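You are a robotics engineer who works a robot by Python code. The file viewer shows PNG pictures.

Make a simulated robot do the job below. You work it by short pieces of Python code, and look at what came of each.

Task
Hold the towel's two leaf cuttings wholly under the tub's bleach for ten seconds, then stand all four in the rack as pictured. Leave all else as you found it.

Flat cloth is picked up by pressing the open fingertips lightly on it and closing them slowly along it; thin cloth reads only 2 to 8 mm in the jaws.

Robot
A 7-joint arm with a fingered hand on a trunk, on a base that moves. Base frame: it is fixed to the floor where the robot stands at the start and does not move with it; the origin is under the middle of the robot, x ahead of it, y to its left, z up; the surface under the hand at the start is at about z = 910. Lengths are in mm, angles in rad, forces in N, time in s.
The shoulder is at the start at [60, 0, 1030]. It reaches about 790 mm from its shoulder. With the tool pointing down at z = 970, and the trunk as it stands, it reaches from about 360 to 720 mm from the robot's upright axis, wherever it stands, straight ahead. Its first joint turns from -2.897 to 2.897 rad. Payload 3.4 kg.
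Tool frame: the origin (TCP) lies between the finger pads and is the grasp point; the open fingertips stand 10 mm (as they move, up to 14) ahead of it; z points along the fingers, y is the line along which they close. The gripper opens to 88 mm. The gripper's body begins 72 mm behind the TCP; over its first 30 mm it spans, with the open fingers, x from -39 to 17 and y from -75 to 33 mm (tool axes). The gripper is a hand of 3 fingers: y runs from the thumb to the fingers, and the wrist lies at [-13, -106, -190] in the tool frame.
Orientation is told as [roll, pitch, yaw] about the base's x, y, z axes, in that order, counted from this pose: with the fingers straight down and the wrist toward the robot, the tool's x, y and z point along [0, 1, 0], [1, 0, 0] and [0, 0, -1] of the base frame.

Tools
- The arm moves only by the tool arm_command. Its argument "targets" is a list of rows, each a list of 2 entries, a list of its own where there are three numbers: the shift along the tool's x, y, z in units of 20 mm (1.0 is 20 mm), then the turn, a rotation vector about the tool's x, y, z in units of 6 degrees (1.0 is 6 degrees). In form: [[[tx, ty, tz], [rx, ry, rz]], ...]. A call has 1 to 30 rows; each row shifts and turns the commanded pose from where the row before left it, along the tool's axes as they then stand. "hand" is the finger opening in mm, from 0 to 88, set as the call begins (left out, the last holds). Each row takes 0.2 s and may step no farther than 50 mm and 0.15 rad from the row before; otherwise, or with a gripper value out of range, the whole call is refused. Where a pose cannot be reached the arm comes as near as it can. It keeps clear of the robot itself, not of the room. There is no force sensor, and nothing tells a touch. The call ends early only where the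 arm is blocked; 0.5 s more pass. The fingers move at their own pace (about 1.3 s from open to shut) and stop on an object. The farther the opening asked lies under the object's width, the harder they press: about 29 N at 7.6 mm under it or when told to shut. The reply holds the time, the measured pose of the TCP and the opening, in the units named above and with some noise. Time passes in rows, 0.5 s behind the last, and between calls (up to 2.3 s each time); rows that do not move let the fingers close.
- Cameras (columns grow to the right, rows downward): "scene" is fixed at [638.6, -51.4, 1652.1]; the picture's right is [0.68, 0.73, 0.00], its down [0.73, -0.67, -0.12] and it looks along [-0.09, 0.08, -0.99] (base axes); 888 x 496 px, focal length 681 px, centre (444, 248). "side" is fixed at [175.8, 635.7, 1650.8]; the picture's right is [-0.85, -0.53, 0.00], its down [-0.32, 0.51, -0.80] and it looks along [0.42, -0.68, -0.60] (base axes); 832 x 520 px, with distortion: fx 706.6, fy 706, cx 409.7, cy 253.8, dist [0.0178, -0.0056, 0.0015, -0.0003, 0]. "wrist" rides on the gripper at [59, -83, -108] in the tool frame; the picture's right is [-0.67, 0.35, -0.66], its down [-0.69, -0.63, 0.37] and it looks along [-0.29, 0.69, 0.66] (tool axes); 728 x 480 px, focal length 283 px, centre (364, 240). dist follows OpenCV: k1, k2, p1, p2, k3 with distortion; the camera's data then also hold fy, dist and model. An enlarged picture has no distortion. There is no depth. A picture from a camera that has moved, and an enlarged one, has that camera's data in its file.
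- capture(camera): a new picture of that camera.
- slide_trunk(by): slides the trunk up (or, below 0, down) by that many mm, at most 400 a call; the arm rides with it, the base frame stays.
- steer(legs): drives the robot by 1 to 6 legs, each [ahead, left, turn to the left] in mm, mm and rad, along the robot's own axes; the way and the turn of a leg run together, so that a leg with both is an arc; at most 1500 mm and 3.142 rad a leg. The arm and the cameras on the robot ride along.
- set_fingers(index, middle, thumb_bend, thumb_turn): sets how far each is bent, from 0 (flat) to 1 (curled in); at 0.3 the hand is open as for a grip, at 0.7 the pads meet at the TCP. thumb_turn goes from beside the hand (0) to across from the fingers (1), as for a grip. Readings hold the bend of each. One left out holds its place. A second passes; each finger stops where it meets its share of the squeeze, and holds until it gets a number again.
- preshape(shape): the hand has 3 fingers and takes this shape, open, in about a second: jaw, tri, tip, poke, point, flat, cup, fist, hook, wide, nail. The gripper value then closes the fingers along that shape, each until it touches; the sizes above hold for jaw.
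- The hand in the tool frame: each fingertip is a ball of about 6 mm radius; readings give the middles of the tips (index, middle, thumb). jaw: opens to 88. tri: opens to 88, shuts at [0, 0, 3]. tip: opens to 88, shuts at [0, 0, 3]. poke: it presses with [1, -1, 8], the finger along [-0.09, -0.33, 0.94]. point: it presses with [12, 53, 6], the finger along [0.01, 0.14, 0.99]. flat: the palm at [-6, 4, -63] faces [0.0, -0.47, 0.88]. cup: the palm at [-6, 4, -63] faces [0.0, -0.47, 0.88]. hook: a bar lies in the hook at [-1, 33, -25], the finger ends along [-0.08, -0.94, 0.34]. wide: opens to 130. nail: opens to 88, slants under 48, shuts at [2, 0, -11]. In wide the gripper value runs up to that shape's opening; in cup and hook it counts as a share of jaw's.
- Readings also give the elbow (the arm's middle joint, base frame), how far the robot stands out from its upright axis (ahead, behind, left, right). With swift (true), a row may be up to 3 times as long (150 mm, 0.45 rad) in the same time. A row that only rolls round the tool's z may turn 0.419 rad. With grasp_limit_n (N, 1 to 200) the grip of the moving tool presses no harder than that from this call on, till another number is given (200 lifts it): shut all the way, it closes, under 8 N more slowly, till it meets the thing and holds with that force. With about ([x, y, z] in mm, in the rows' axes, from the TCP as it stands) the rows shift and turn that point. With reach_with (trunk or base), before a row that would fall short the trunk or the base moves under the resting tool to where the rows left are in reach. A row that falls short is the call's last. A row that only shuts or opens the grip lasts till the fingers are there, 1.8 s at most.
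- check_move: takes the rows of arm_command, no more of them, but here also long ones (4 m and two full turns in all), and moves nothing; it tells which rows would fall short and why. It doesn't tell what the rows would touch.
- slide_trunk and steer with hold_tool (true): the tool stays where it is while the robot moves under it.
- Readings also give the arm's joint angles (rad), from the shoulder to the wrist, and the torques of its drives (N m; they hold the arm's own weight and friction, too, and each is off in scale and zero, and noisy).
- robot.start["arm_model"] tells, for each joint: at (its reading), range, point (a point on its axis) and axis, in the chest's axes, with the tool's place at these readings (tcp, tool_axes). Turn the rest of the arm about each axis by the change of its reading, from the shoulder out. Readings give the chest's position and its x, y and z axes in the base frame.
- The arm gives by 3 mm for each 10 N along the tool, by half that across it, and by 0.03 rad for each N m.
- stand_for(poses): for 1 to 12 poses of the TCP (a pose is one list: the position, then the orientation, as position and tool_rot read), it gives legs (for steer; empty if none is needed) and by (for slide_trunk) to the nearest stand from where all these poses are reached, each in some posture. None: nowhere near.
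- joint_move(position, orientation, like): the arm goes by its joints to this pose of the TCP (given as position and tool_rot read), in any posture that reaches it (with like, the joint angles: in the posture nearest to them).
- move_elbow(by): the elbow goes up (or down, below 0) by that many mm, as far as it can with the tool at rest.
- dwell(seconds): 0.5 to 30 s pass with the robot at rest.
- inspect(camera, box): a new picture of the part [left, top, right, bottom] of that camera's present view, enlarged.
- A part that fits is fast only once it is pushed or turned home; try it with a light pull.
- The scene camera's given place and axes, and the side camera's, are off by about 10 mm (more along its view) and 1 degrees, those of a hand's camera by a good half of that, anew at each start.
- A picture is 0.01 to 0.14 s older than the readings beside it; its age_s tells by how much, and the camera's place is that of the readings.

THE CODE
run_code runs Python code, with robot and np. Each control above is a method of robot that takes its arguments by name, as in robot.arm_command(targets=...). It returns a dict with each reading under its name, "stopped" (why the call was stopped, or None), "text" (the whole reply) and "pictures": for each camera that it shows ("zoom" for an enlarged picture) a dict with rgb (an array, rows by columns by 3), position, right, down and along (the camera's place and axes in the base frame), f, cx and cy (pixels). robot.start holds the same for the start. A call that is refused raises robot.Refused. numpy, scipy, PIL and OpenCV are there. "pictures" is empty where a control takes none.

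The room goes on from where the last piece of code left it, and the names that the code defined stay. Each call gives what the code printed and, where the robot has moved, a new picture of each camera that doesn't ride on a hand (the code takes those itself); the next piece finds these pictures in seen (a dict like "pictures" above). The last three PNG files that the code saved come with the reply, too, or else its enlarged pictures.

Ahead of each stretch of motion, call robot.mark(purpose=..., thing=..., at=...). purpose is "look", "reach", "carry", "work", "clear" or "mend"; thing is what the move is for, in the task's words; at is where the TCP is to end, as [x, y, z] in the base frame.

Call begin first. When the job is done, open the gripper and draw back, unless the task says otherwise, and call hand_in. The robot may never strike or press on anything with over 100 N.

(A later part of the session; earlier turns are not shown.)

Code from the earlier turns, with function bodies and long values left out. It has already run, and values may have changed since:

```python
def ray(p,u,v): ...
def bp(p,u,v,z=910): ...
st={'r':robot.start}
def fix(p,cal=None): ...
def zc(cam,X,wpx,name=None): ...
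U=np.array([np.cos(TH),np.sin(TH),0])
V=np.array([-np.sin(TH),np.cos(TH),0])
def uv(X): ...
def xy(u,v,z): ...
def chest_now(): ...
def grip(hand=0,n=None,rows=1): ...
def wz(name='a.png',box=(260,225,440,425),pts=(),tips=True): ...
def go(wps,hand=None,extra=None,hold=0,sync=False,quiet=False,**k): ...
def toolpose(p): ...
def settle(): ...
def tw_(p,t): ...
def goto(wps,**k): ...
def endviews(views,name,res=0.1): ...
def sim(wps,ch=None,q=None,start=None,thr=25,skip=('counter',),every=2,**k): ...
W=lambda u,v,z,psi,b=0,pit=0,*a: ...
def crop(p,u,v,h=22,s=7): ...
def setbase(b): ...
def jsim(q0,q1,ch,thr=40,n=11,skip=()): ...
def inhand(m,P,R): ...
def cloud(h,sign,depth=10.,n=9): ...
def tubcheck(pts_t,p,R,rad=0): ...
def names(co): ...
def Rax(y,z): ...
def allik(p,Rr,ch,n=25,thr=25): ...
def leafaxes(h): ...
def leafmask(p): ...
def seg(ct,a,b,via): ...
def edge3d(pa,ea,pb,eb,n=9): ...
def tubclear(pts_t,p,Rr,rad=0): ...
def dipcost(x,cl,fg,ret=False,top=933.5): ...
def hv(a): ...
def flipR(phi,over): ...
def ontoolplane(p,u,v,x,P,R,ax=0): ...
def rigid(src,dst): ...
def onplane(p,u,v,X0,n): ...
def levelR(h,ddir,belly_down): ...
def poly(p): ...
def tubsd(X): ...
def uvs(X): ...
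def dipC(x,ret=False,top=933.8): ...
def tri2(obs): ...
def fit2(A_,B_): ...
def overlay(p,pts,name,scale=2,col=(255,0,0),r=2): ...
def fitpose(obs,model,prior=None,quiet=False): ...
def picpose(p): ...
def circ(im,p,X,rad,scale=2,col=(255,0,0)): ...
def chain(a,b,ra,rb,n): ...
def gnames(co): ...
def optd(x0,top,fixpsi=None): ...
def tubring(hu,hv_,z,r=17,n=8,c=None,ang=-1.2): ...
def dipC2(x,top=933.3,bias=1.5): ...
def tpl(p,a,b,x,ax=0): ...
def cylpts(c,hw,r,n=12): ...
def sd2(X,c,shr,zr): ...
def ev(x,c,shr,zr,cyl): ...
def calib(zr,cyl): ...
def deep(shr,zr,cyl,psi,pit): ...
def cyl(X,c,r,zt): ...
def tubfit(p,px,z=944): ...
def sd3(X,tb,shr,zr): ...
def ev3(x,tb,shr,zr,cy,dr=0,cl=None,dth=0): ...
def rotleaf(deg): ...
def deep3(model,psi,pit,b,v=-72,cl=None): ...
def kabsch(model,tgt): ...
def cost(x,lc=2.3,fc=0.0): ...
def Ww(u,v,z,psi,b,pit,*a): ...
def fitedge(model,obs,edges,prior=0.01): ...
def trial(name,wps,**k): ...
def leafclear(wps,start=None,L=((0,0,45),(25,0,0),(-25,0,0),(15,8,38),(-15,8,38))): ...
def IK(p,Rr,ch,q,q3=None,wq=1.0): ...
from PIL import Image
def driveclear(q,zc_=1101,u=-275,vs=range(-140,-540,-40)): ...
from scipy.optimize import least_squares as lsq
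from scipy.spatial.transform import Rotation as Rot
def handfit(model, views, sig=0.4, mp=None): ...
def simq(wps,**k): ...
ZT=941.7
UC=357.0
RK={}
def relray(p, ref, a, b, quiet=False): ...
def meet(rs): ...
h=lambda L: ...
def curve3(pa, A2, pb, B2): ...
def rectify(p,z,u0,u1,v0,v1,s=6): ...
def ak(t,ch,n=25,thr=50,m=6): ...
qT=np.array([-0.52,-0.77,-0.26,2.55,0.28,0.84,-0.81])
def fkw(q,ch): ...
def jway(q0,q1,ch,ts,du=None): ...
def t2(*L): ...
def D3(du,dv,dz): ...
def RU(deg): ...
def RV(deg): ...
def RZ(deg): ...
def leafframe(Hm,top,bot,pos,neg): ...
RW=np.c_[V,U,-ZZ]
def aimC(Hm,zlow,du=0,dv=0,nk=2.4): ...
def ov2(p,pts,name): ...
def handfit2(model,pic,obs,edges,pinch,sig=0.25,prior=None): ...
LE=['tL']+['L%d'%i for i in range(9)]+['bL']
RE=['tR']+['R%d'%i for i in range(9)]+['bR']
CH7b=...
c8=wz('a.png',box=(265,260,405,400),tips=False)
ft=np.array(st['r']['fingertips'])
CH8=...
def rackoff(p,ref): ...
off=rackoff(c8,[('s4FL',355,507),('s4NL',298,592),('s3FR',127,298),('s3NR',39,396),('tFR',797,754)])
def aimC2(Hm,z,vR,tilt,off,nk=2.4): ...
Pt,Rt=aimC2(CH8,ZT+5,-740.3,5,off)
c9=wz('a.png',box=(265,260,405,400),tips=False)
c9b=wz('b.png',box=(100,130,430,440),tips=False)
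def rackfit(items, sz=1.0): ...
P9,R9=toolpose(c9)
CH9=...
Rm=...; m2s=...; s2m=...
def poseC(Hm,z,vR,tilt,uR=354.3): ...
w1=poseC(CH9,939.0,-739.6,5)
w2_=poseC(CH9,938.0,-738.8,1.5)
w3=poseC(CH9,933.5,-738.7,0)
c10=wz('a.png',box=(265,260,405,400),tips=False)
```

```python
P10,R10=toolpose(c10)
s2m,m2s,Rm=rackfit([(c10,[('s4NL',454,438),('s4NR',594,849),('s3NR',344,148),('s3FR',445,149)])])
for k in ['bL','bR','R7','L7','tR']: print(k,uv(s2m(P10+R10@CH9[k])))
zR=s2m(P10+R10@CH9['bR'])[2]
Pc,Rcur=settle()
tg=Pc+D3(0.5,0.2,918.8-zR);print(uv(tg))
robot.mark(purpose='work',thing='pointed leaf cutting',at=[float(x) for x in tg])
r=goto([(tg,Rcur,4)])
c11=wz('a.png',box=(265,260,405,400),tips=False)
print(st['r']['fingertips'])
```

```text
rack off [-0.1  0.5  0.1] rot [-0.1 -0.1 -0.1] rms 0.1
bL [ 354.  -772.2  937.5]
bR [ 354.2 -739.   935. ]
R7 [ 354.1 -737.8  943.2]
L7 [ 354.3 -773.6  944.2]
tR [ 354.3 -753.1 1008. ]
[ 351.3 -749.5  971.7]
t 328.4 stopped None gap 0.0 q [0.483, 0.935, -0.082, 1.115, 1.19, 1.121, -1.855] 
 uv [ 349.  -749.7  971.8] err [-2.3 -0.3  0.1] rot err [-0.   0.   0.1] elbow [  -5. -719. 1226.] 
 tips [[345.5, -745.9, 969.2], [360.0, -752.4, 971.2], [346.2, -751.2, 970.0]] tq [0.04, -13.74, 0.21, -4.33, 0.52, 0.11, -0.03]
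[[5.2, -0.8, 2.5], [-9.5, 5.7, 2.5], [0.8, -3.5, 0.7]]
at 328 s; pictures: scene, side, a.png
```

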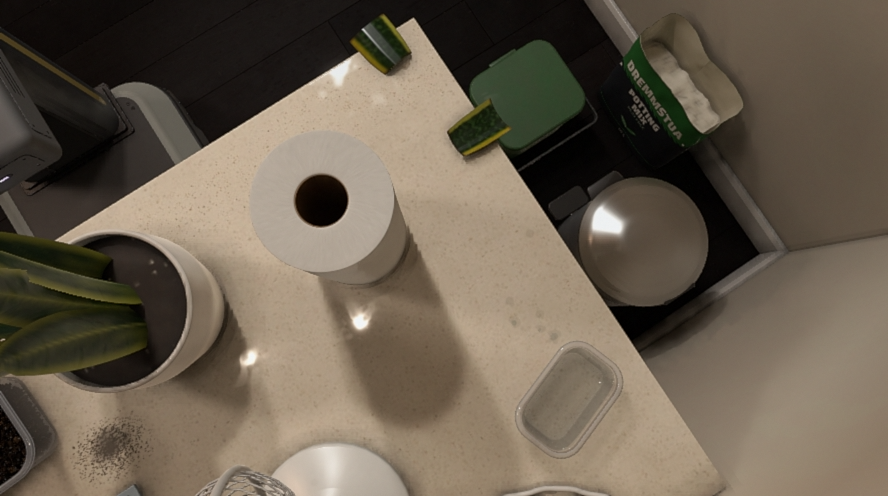

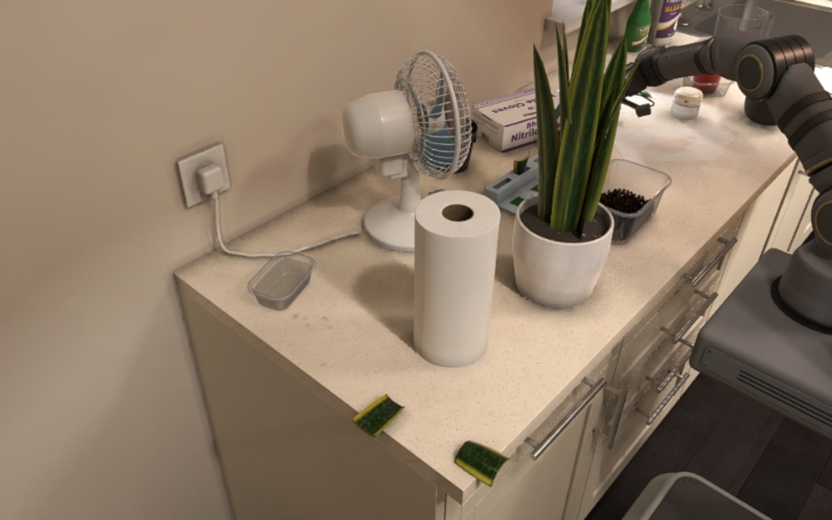

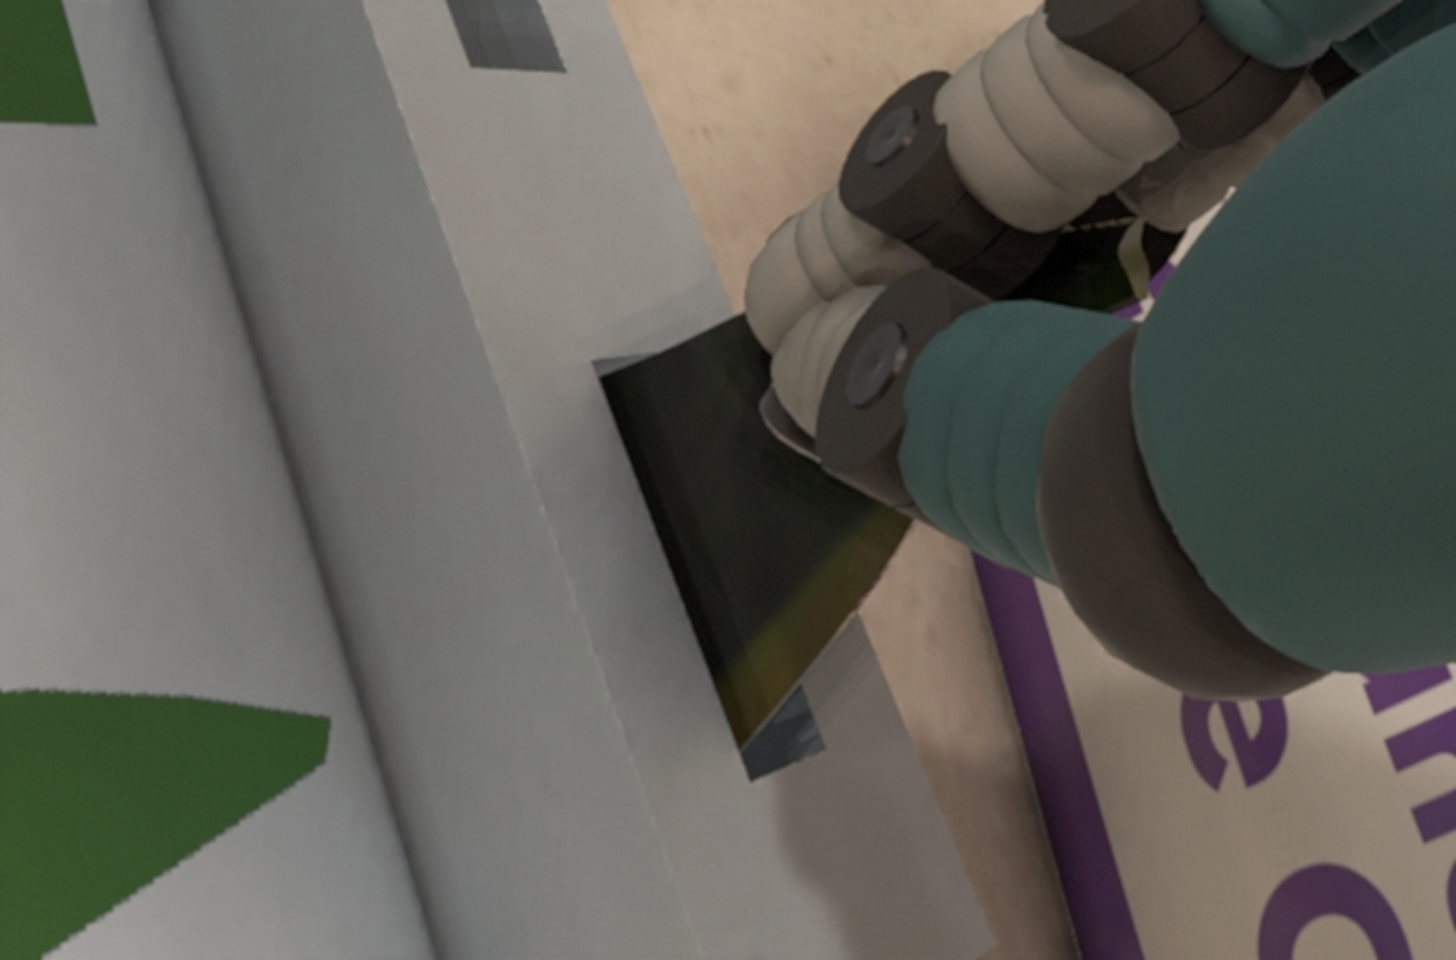

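```python
zD=zc('scene',xy(10,-45,918),135,'a.png');zD2=zc('side',xy(10,-45,918),95,'b.png')
Image.fromarray(zD['rgb']).resize((1776,992),Image.LANCZOS).save('a.png');Image.fromarray(zD2['rgb']).resize((1664,1040),Image.LANCZOS).save('b.png')
ch=chest_now()
Pc,Rcur=settle()
tD=W(-50,-53,918,188,0,-88,25)
qD=IK(tD[0],tD[1],ch,np.array([-1.61,0.87,-0.1,1.2,-1.12,0.92,-0.91]),q3=0.1);print(np.round(qD,2).tolist())
tt=Ww(-62,-540,1275,60,0,0);qT2=IK(tt[0],tt[1],ch,qT,q3=0.0);print(np.round(qT2,2).tolist())
backD=[(Pc+D3(0,0,36),Rcur,18),W(290,-738,1052,25,0,10),W(120,-700,1078,25,0,-2),Ww(-45,-680,1272,38,0,0),Ww(-52,-610,1278,55,0,0),tt]
midD=jway(qT2,qD,ch,[0.25,0.45,0.65,0.83],du=[-20,-35,-45,-45])
print([uv(w[0]) for w in midD])
sim(backD+midD+[W(-66,-60,922,186,0,-86),tD],thr=50,every=3,skip=())
```

```text
[-1.58, 1.22, 0.08, 0.88, -1.06, 1.21, -1.18]
[-0.5, -0.73, -0.05, 2.54, 0.43, 0.82, -0.8]
[array([   7.7, -389.6, 1084.1]), array([  23.2, -309.8, 1063.9]), array([  11.3, -207.6, 1024.1]), array([ -28. , -117.2,  973.6])]
0 [0.48, 0.92, -0.09, 1.12, 1.18, 1.13, -1.84] e0 [  -9. -716. 1231.] [ 240. -871. 1124.] {'gloves': (31, 'hand10')}
3 [0.4, 0.62, -0.15, 1.41, 1.14, 0.99, -1.7] e0 [ -47. -683. 1293.] [ 202. -839. 1188.] {}
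6 [0.27, 0.19, -0.26, 1.85, 0.9, 0.84, -1.48] e0 [-133. -638. 1350.] [ 119. -787. 1241.] {}
9 [0.24, -0.24, -0.25, 2.2, 0.58, 0.88, -1.27] e0 [-240. -609. 1361.] [  27. -745. 1271.] {}
12 [0.19, -0.65, -0.14, 2.51, 0.55, 0.98, -1.24] e0 [-339. -588. 1327.] [ -44. -675. 1272.] {}
15 [-0.01, -0.77, 0.11, 2.56, 0.68, 1.01, -1.16] e0 [-366. -606. 1311.] [ -57. -580. 1276.] {}
18 [-0.08, -0.62, 0.37, 2.41, 0.64, 0.95, -1.11] e0 [-335. -606. 1331.] [ -45. -497. 1286.] {'leaves': (46, 'hand5')}
21 [-0.05, -0.41, 0.6, 2.2, 0.4, 0.96, -1.12] e0 [-287. -593. 1350.] [ -29. -426. 1296.] {'leaves': (36, 'hand2')}
24 [0.01, -0.09, 0.96, 1.99, -0.06, 0.95, -0.93] e0 [-214. -580. 1361.] [ -34. -337. 1283.] {}
27 [-0.34, 0.38, 1.01, 1.76, -0.72, 1.15, -0.65] e0 [-112. -543. 1335.] [ -63. -246. 1249.] {}
30 [-0.75, 0.71, 0.87, 1.5, -1.07, 1.34, -0.72] e0 [ -91. -462. 1283.] [-113. -162. 1197.] {}
33 [-1.1, 1.0, 0.74, 1.2, -1.32, 1.43, -0.89] e0 [-124. -389. 1218.] [-185.  -98. 1123.] {}
36 [-1.36, 1.28, 0.61, 0.89, -1.52, 1.42, -1.11] e0 [-175. -352. 1147.] [-243.  -67. 1038.] {}
37 [-1.36, 1.3, 0.6, 0.88, -1.54, 1.4, -1.13] e0 [-173. -351. 1143.] [-236.  -66. 1030.] {}
rows 38 maxerr 0.0 max dq [0.2 0.2 0.1 0.2 0.3 0.1 0.1] worst {'gloves': (31, 'hand10', 0), 'leaves': (36, 'hand2', 21)} end [-1.36, 1.3, 0.6, 0.88, -1.54, 1.4, -1.13]
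at 328 s; pictures: a.png, b.png
```

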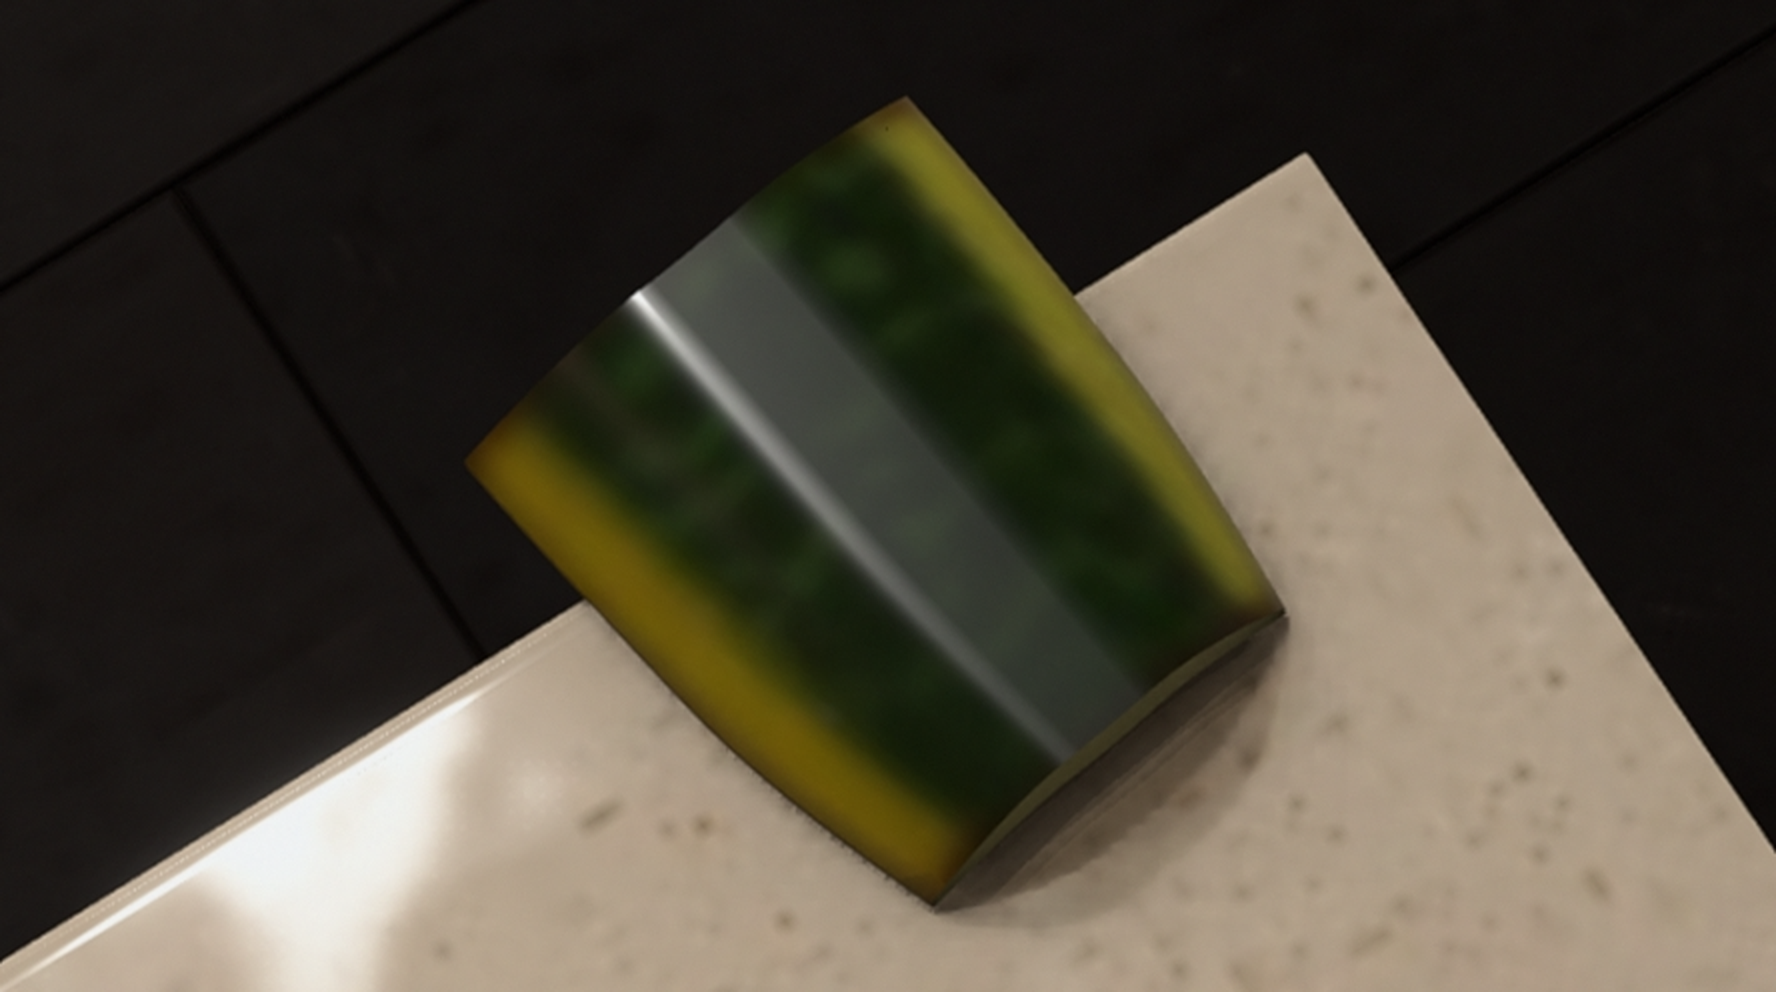

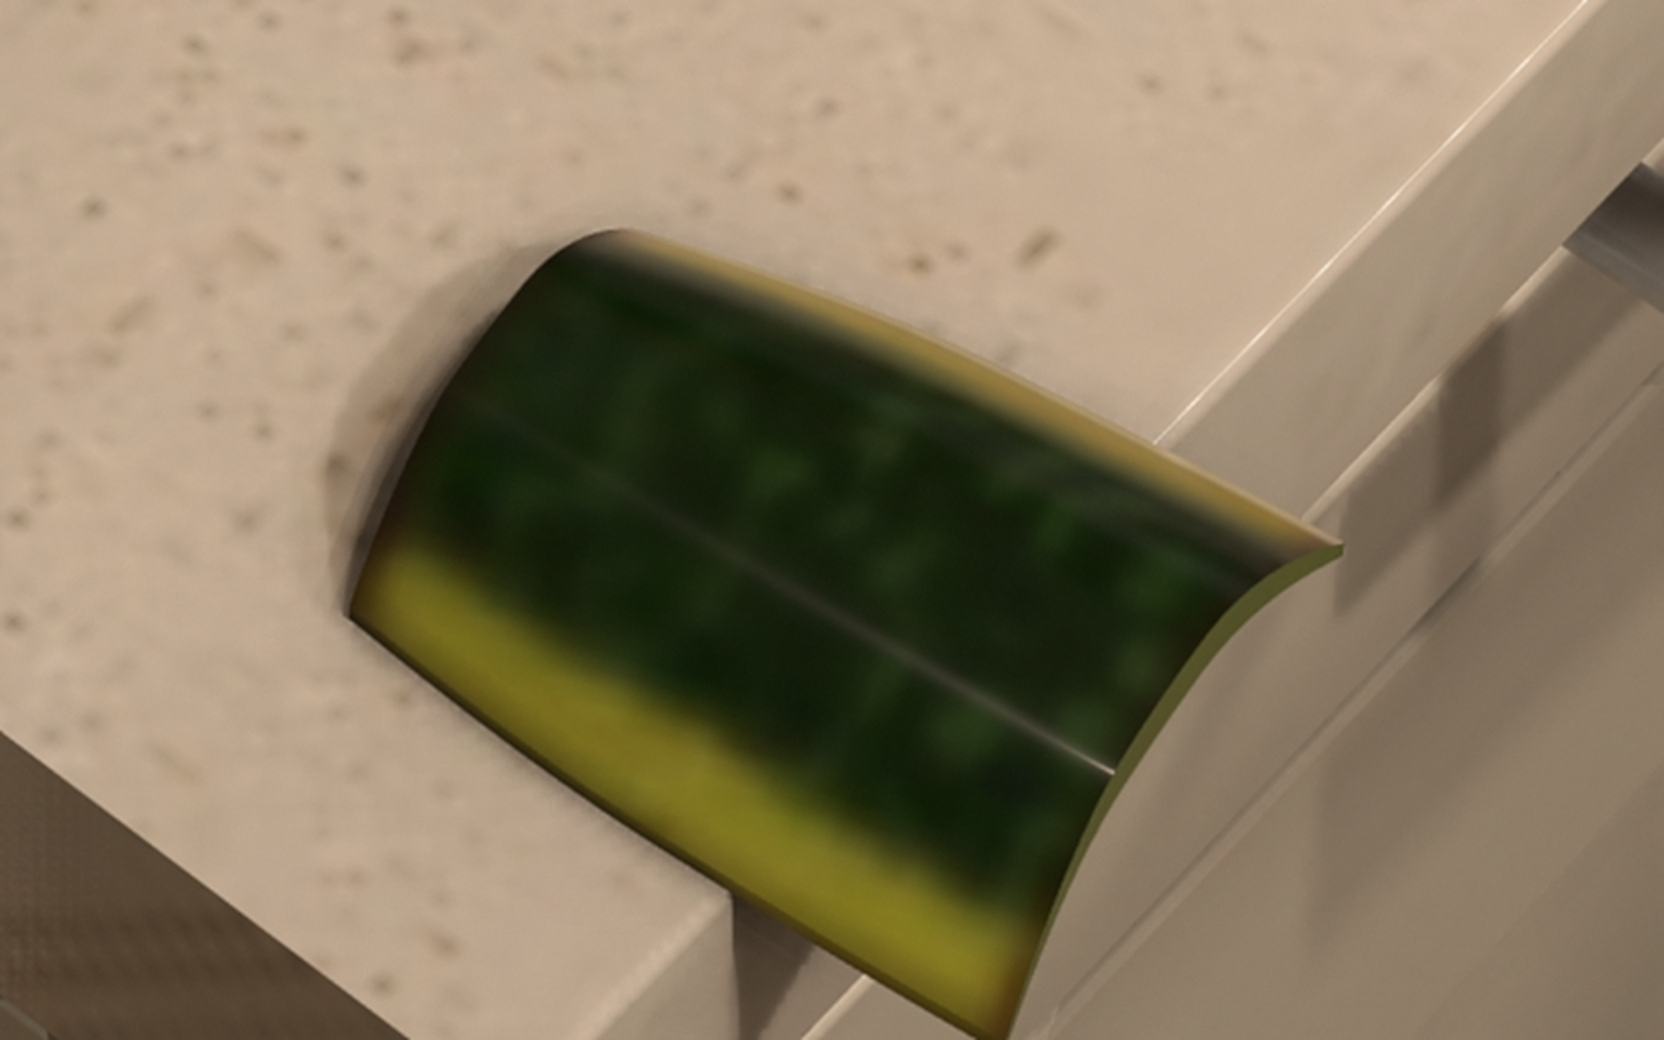

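```python
robot.mark(purpose='clear',thing='pointed leaf cutting',at=[float(x) for x in backD[3][0]])
r=grip(24,None,1)
c12=wz('a.png',box=(265,260,405,400),tips=False)
r=goto(backD[:2])
c13=wz('b.png',box=(100,130,430,440),tips=False)
```

```text
t 330.0 pos [598.9, -637.5, 971.8] rot [0.009, -0.339, 0.568] gap 23.1 stopped None 
 q [0.483, 0.935, -0.082, 1.117, 1.19, 1.119, -1.857] elbow [255.9, -543.5, 1226.4] base [16.4, -388.5, -0.181] trunk [-574.0, 16.0]
[[4.9, 17.3, 4.1], [-8.7, 18.1, 3.1], [-0.2, -18.2, 2.3]] [0.59, 0.6, 0.59, 1.0] [array([ 359. , -734.7,  973.7]), array([ 368.6, -744.4,  974.8]), array([ 337.5, -761.6,  963.6])]
t 331.8 stopped None gap 24.0 q [0.325, 0.421, -0.199, 1.611, 1.047, 0.84, -1.543] 
 uv [ 291.5 -738.7 1053.1] err [ 1.5 -0.7  1.1] rot err [ 0.2 -0.3 -0.3] elbow [ -84. -657. 1326.] 
 tips [[305.6, -726.8, 1052.2], [311.8, -738.9, 1053.3], [274.6, -746.0, 1047.9]] tq [-0.27, -10.44, -0.61, -4.7, 0.33, -0.01, 0.03]
at 332 s; pictures: scene, side, a.png, b.png
```

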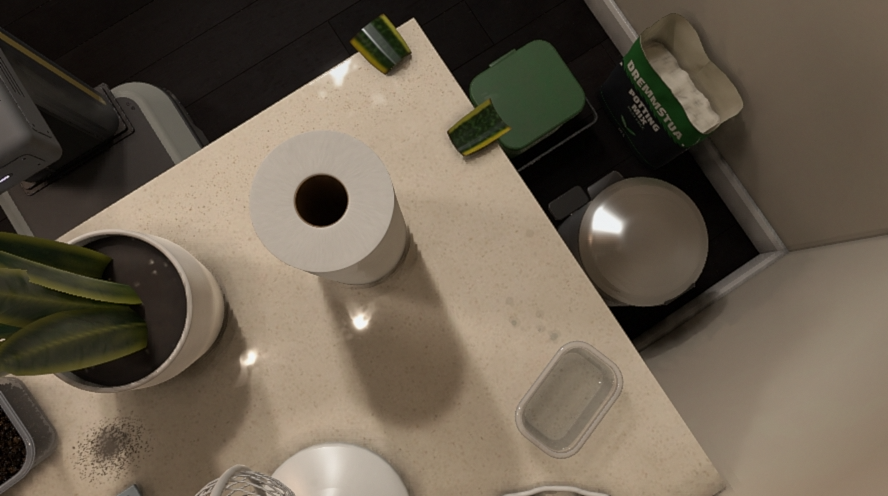

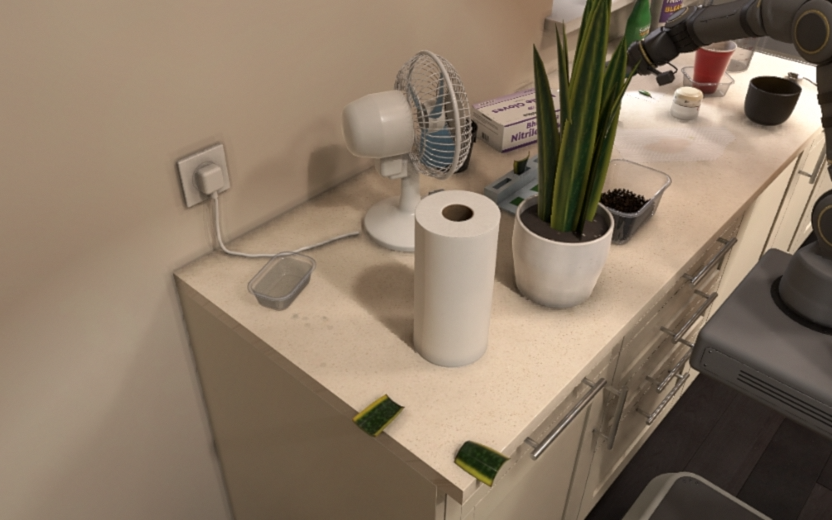

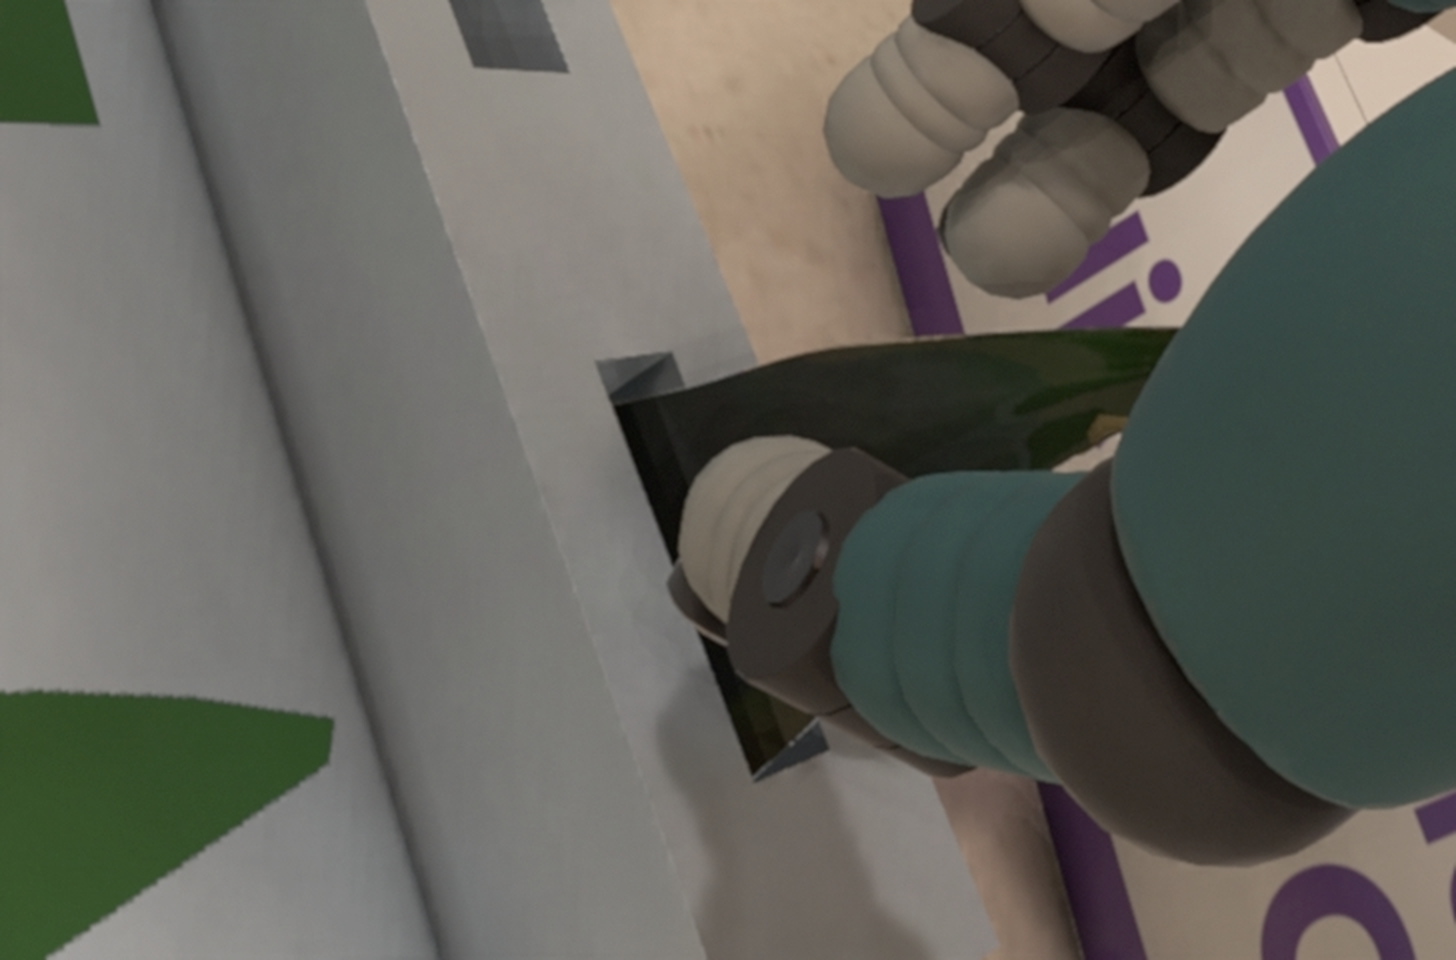

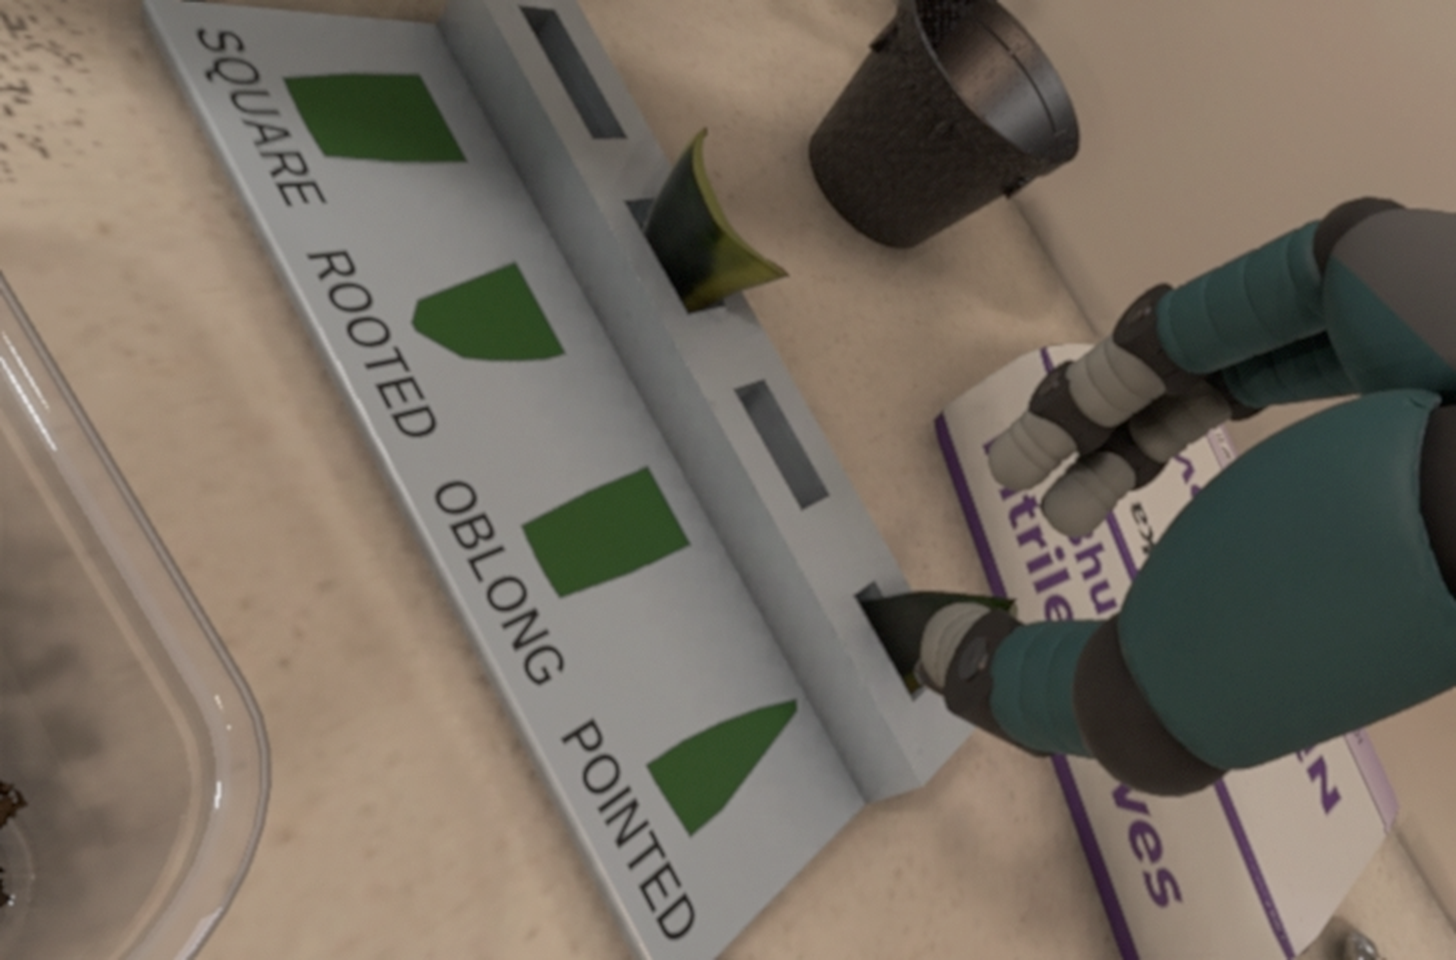

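```python
zD2=zc('side',xy(8,-42,914),105,'b.png');Image.fromarray(zD2['rgb']).resize((1664,1040),Image.LANCZOS).save('b.png')
```

```text
at 332 s; pictures: b.png
```

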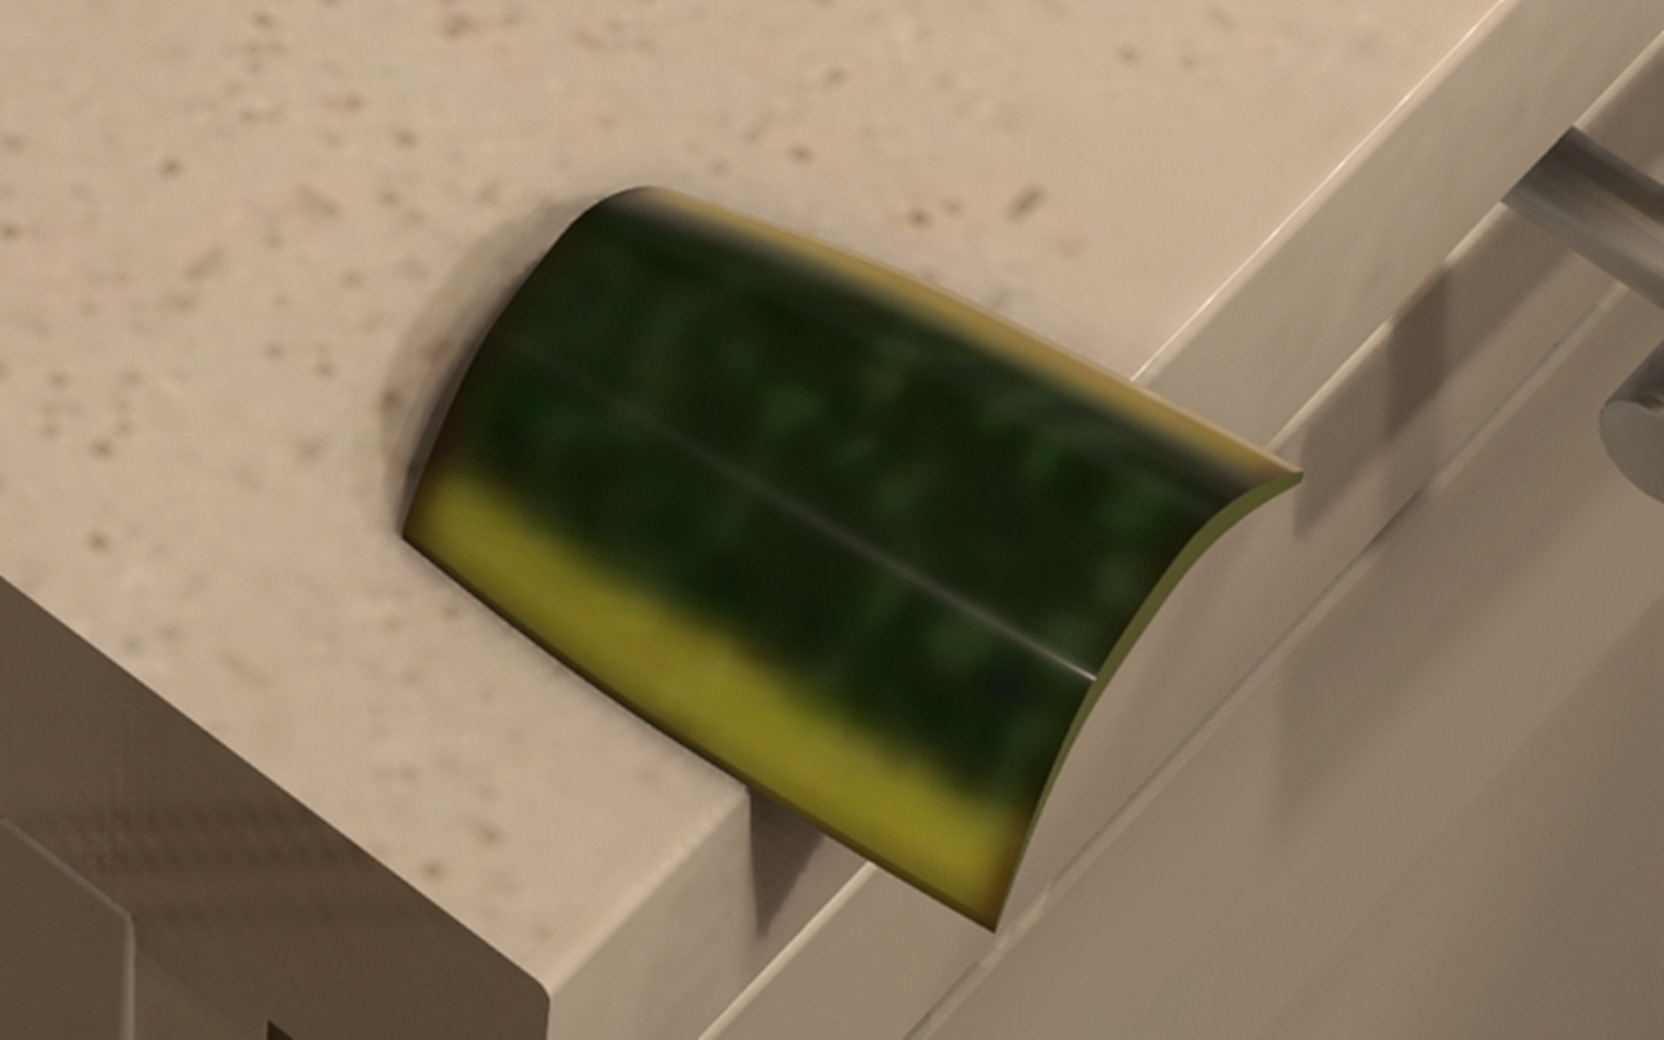

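```python
D3m={}
for k,a,b in [('tR',(465,461),(1303,474)),('tL',(907,96),(995,931)),('bL',(1285,613),(402,537)),('bR',(935,908),(660,187))]:
    X,e=t2((zD,*a),(zD2,*b));D3m[k]=X;print(k,uv(X),e)
Tt=curve3(zD,[(520,403),(580,343),(637,293),(690,252),(745,205),(800,162),(860,122)],zD2,[(1303,470),(1260,483),(1215,517),(1170,570),(1130,625),(1097,678),(1065,740),(1035,810),(1012,875),(995,928)])
Bb=curve3(zD,[(975,852),(1020,805),(1070,757),(1140,697),(1200,654),(1245,626)],zD2,[(660,187),(630,188),(590,208),(540,263),(490,330),(450,402),(420,475),(402,537)])
for i,X in enumerate(Tt): D3m['T%d'%i]=X;print('T',uv(X))
for i,X in enumerate(Bb): D3m['B%d'%i]=X;print('B',uv(X))
Ls=curve3(zD,[(990,192),(1075,295),(1150,395),(1220,510)],zD2,[(995,931),(868,862),(747,783),(620,703),(500,615),(402,537)])
for i,X in enumerate(Ls): D3m['L%d'%i]=X;print('L',uv(X))
for i,(a,b) in enumerate([(583,600),(660,680),(740,757),(835,835)]):
    X=bp(fix(zD),a/2,b/2,910.8);D3m['R%d'%i]=X;print('R',uv(X))
```

```text
tR [-15.1 -72.8 910.9] [0.01, 0.01]
tL [-22.2 -23.1 910.7] [0.04, 0.04]
bL [ 34.2 -20.6 910. ] [0.07, 0.07]
bR [ 40.  -60.3 910.7] [0.28, 0.28]
T [-14.9 -66.7 915.7]
T [-15.3 -59.9 918.8]
T [-16.  -53.6 919.8]
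T [-16.6 -47.9 920. ]
T [-17.6 -41.7 919.9]
T [-18.8 -35.4 918.6]
T [-20.5 -28.6 915.2]
B [ 39.6 -55.2 915.5]
B [ 39.2 -50.2 918.5]
B [ 38.4 -44.6 919.8]
B [ 37.3 -36.8 920.1]
B [ 36.3 -30.2 918.5]
B [ 35.3 -25.1 915.5]
L [-11.2 -21.6 910.3]
L [  0.7 -20.6 910.8]
L [ 11.7 -19.9 910.5]
L [ 23.3 -20.3 909.8]
R [  0.8 -70.9 910.8]
R [ 10.4 -69.1 910.8]
R [ 19.9 -67.  910.8]
R [ 30.2 -63.9 910.8]
at 332 s; pictures: none, as the robot has not moved
```

```python
midD=jway(qT2,qD,ch,[0.25,0.45,0.65,0.83],du=[-32,-48,-52,-45])
tD=W(-45,-53,917.5,187.7,0,-88,25)
wD=backD[2:]+midD+[W(-64,-60,922,186,0,-86),tD]
sim(wD,thr=50,every=5,skip=())
robot.mark(purpose='reach',thing='square leaf cutting',at=[float(x) for x in tD[0]])
r=goto(wD[:4],hand=20)
r=goto(wD[4:])
d1=wz('a.png',box=(250,230,430,400))
ds1=zc('side',xy(-20,-48,915),110,'b.png');dc1=zc('scene',xy(-15,-48,915),150,'c.png')
Image.fromarray(ds1['rgb']).resize((1664,1040),Image.LANCZOS).save('b.png');Image.fromarray(dc1['rgb']).resize((1776,992),Image.LANCZOS).save('c.png')
```

```text
0 [0.31, 0.35, -0.21, 1.69, 1.01, 0.84, -1.53] e0 [ -97. -651. 1333.] [ 155. -802. 1227.] {}
5 [0.25, -0.36, -0.22, 2.3, 0.57, 0.9, -1.28] e0 [-269. -600. 1356.] [   4. -726. 1272.] {}
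10 [0.01, -0.77, 0.11, 2.56, 0.68, 1.02, -1.17] e0 [-366. -603. 1311.] [ -56. -583. 1277.] {}
15 [-0.06, -0.52, 0.53, 2.29, 0.52, 0.97, -1.12] e0 [-314. -597. 1341.] [ -42. -451. 1294.] {}
20 [0.05, 0.04, 1.15, 1.94, -0.28, 0.99, -0.79] e0 [-184. -578. 1360.] [ -52. -307. 1275.] {}
25 [-0.74, 0.73, 0.91, 1.5, -1.1, 1.36, -0.7] e0 [ -88. -460. 1280.] [-120. -161. 1195.] {}
30 [-1.29, 1.22, 0.68, 0.98, -1.49, 1.45, -1.05] e0 [-160. -358. 1165.] [-233.  -73. 1061.] {}
32 [-1.34, 1.31, 0.62, 0.87, -1.57, 1.4, -1.13] e0 [-170. -351. 1140.] [-231.  -65. 1030.] {}
rows 33 maxerr 0.0 max dq [0.2 0.2 0.2 0.1 0.3 0.1 0.2] worst {'leaves': (47, 'hand2', 16)} end [-1.34, 1.31, 0.62, 0.87, -1.57, 1.4, -1.13]
t 337.8 stopped None gap 20.8 q [1.782, 0.949, 2.559, 2.548, -0.461, 0.824, -0.005] 
 uv [ -22.8 -442.3 1083.2] err [-2.6 -0.6 -1.8] rot err [-0.1  0.2  0.2] elbow [-234. -803. 1274.] 
 tips [[-19.4, -426.0, 1079.9], [-7.2, -433.4, 1079.8], [-31.5, -457.3, 1080.8]] tq [0.62, -1.9, 2.27, -4.35, -0.02, -0.4, 0.03]
t 343.3 stopped None gap 20.8 q [1.243, -1.325, 2.449, 0.871, -0.26, 1.026, -1.429] 
 uv [-40.3 -51.7 920.1] err [4.7 1.3 2.6] rot err [ 0.3 -0.1 -0.3] elbow [-273. -359. 1137.] 
 tips [[-36.9, -56.3, 904.1], [-38.7, -42.2, 904.6], [-37.2, -51.5, 937.3]] tq [-0.21, 14.05, -3.41, -3.08, -0.51, 0.02, -0.09]
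at 343 s; pictures: scene, side, a.png, b.png, c.png
```

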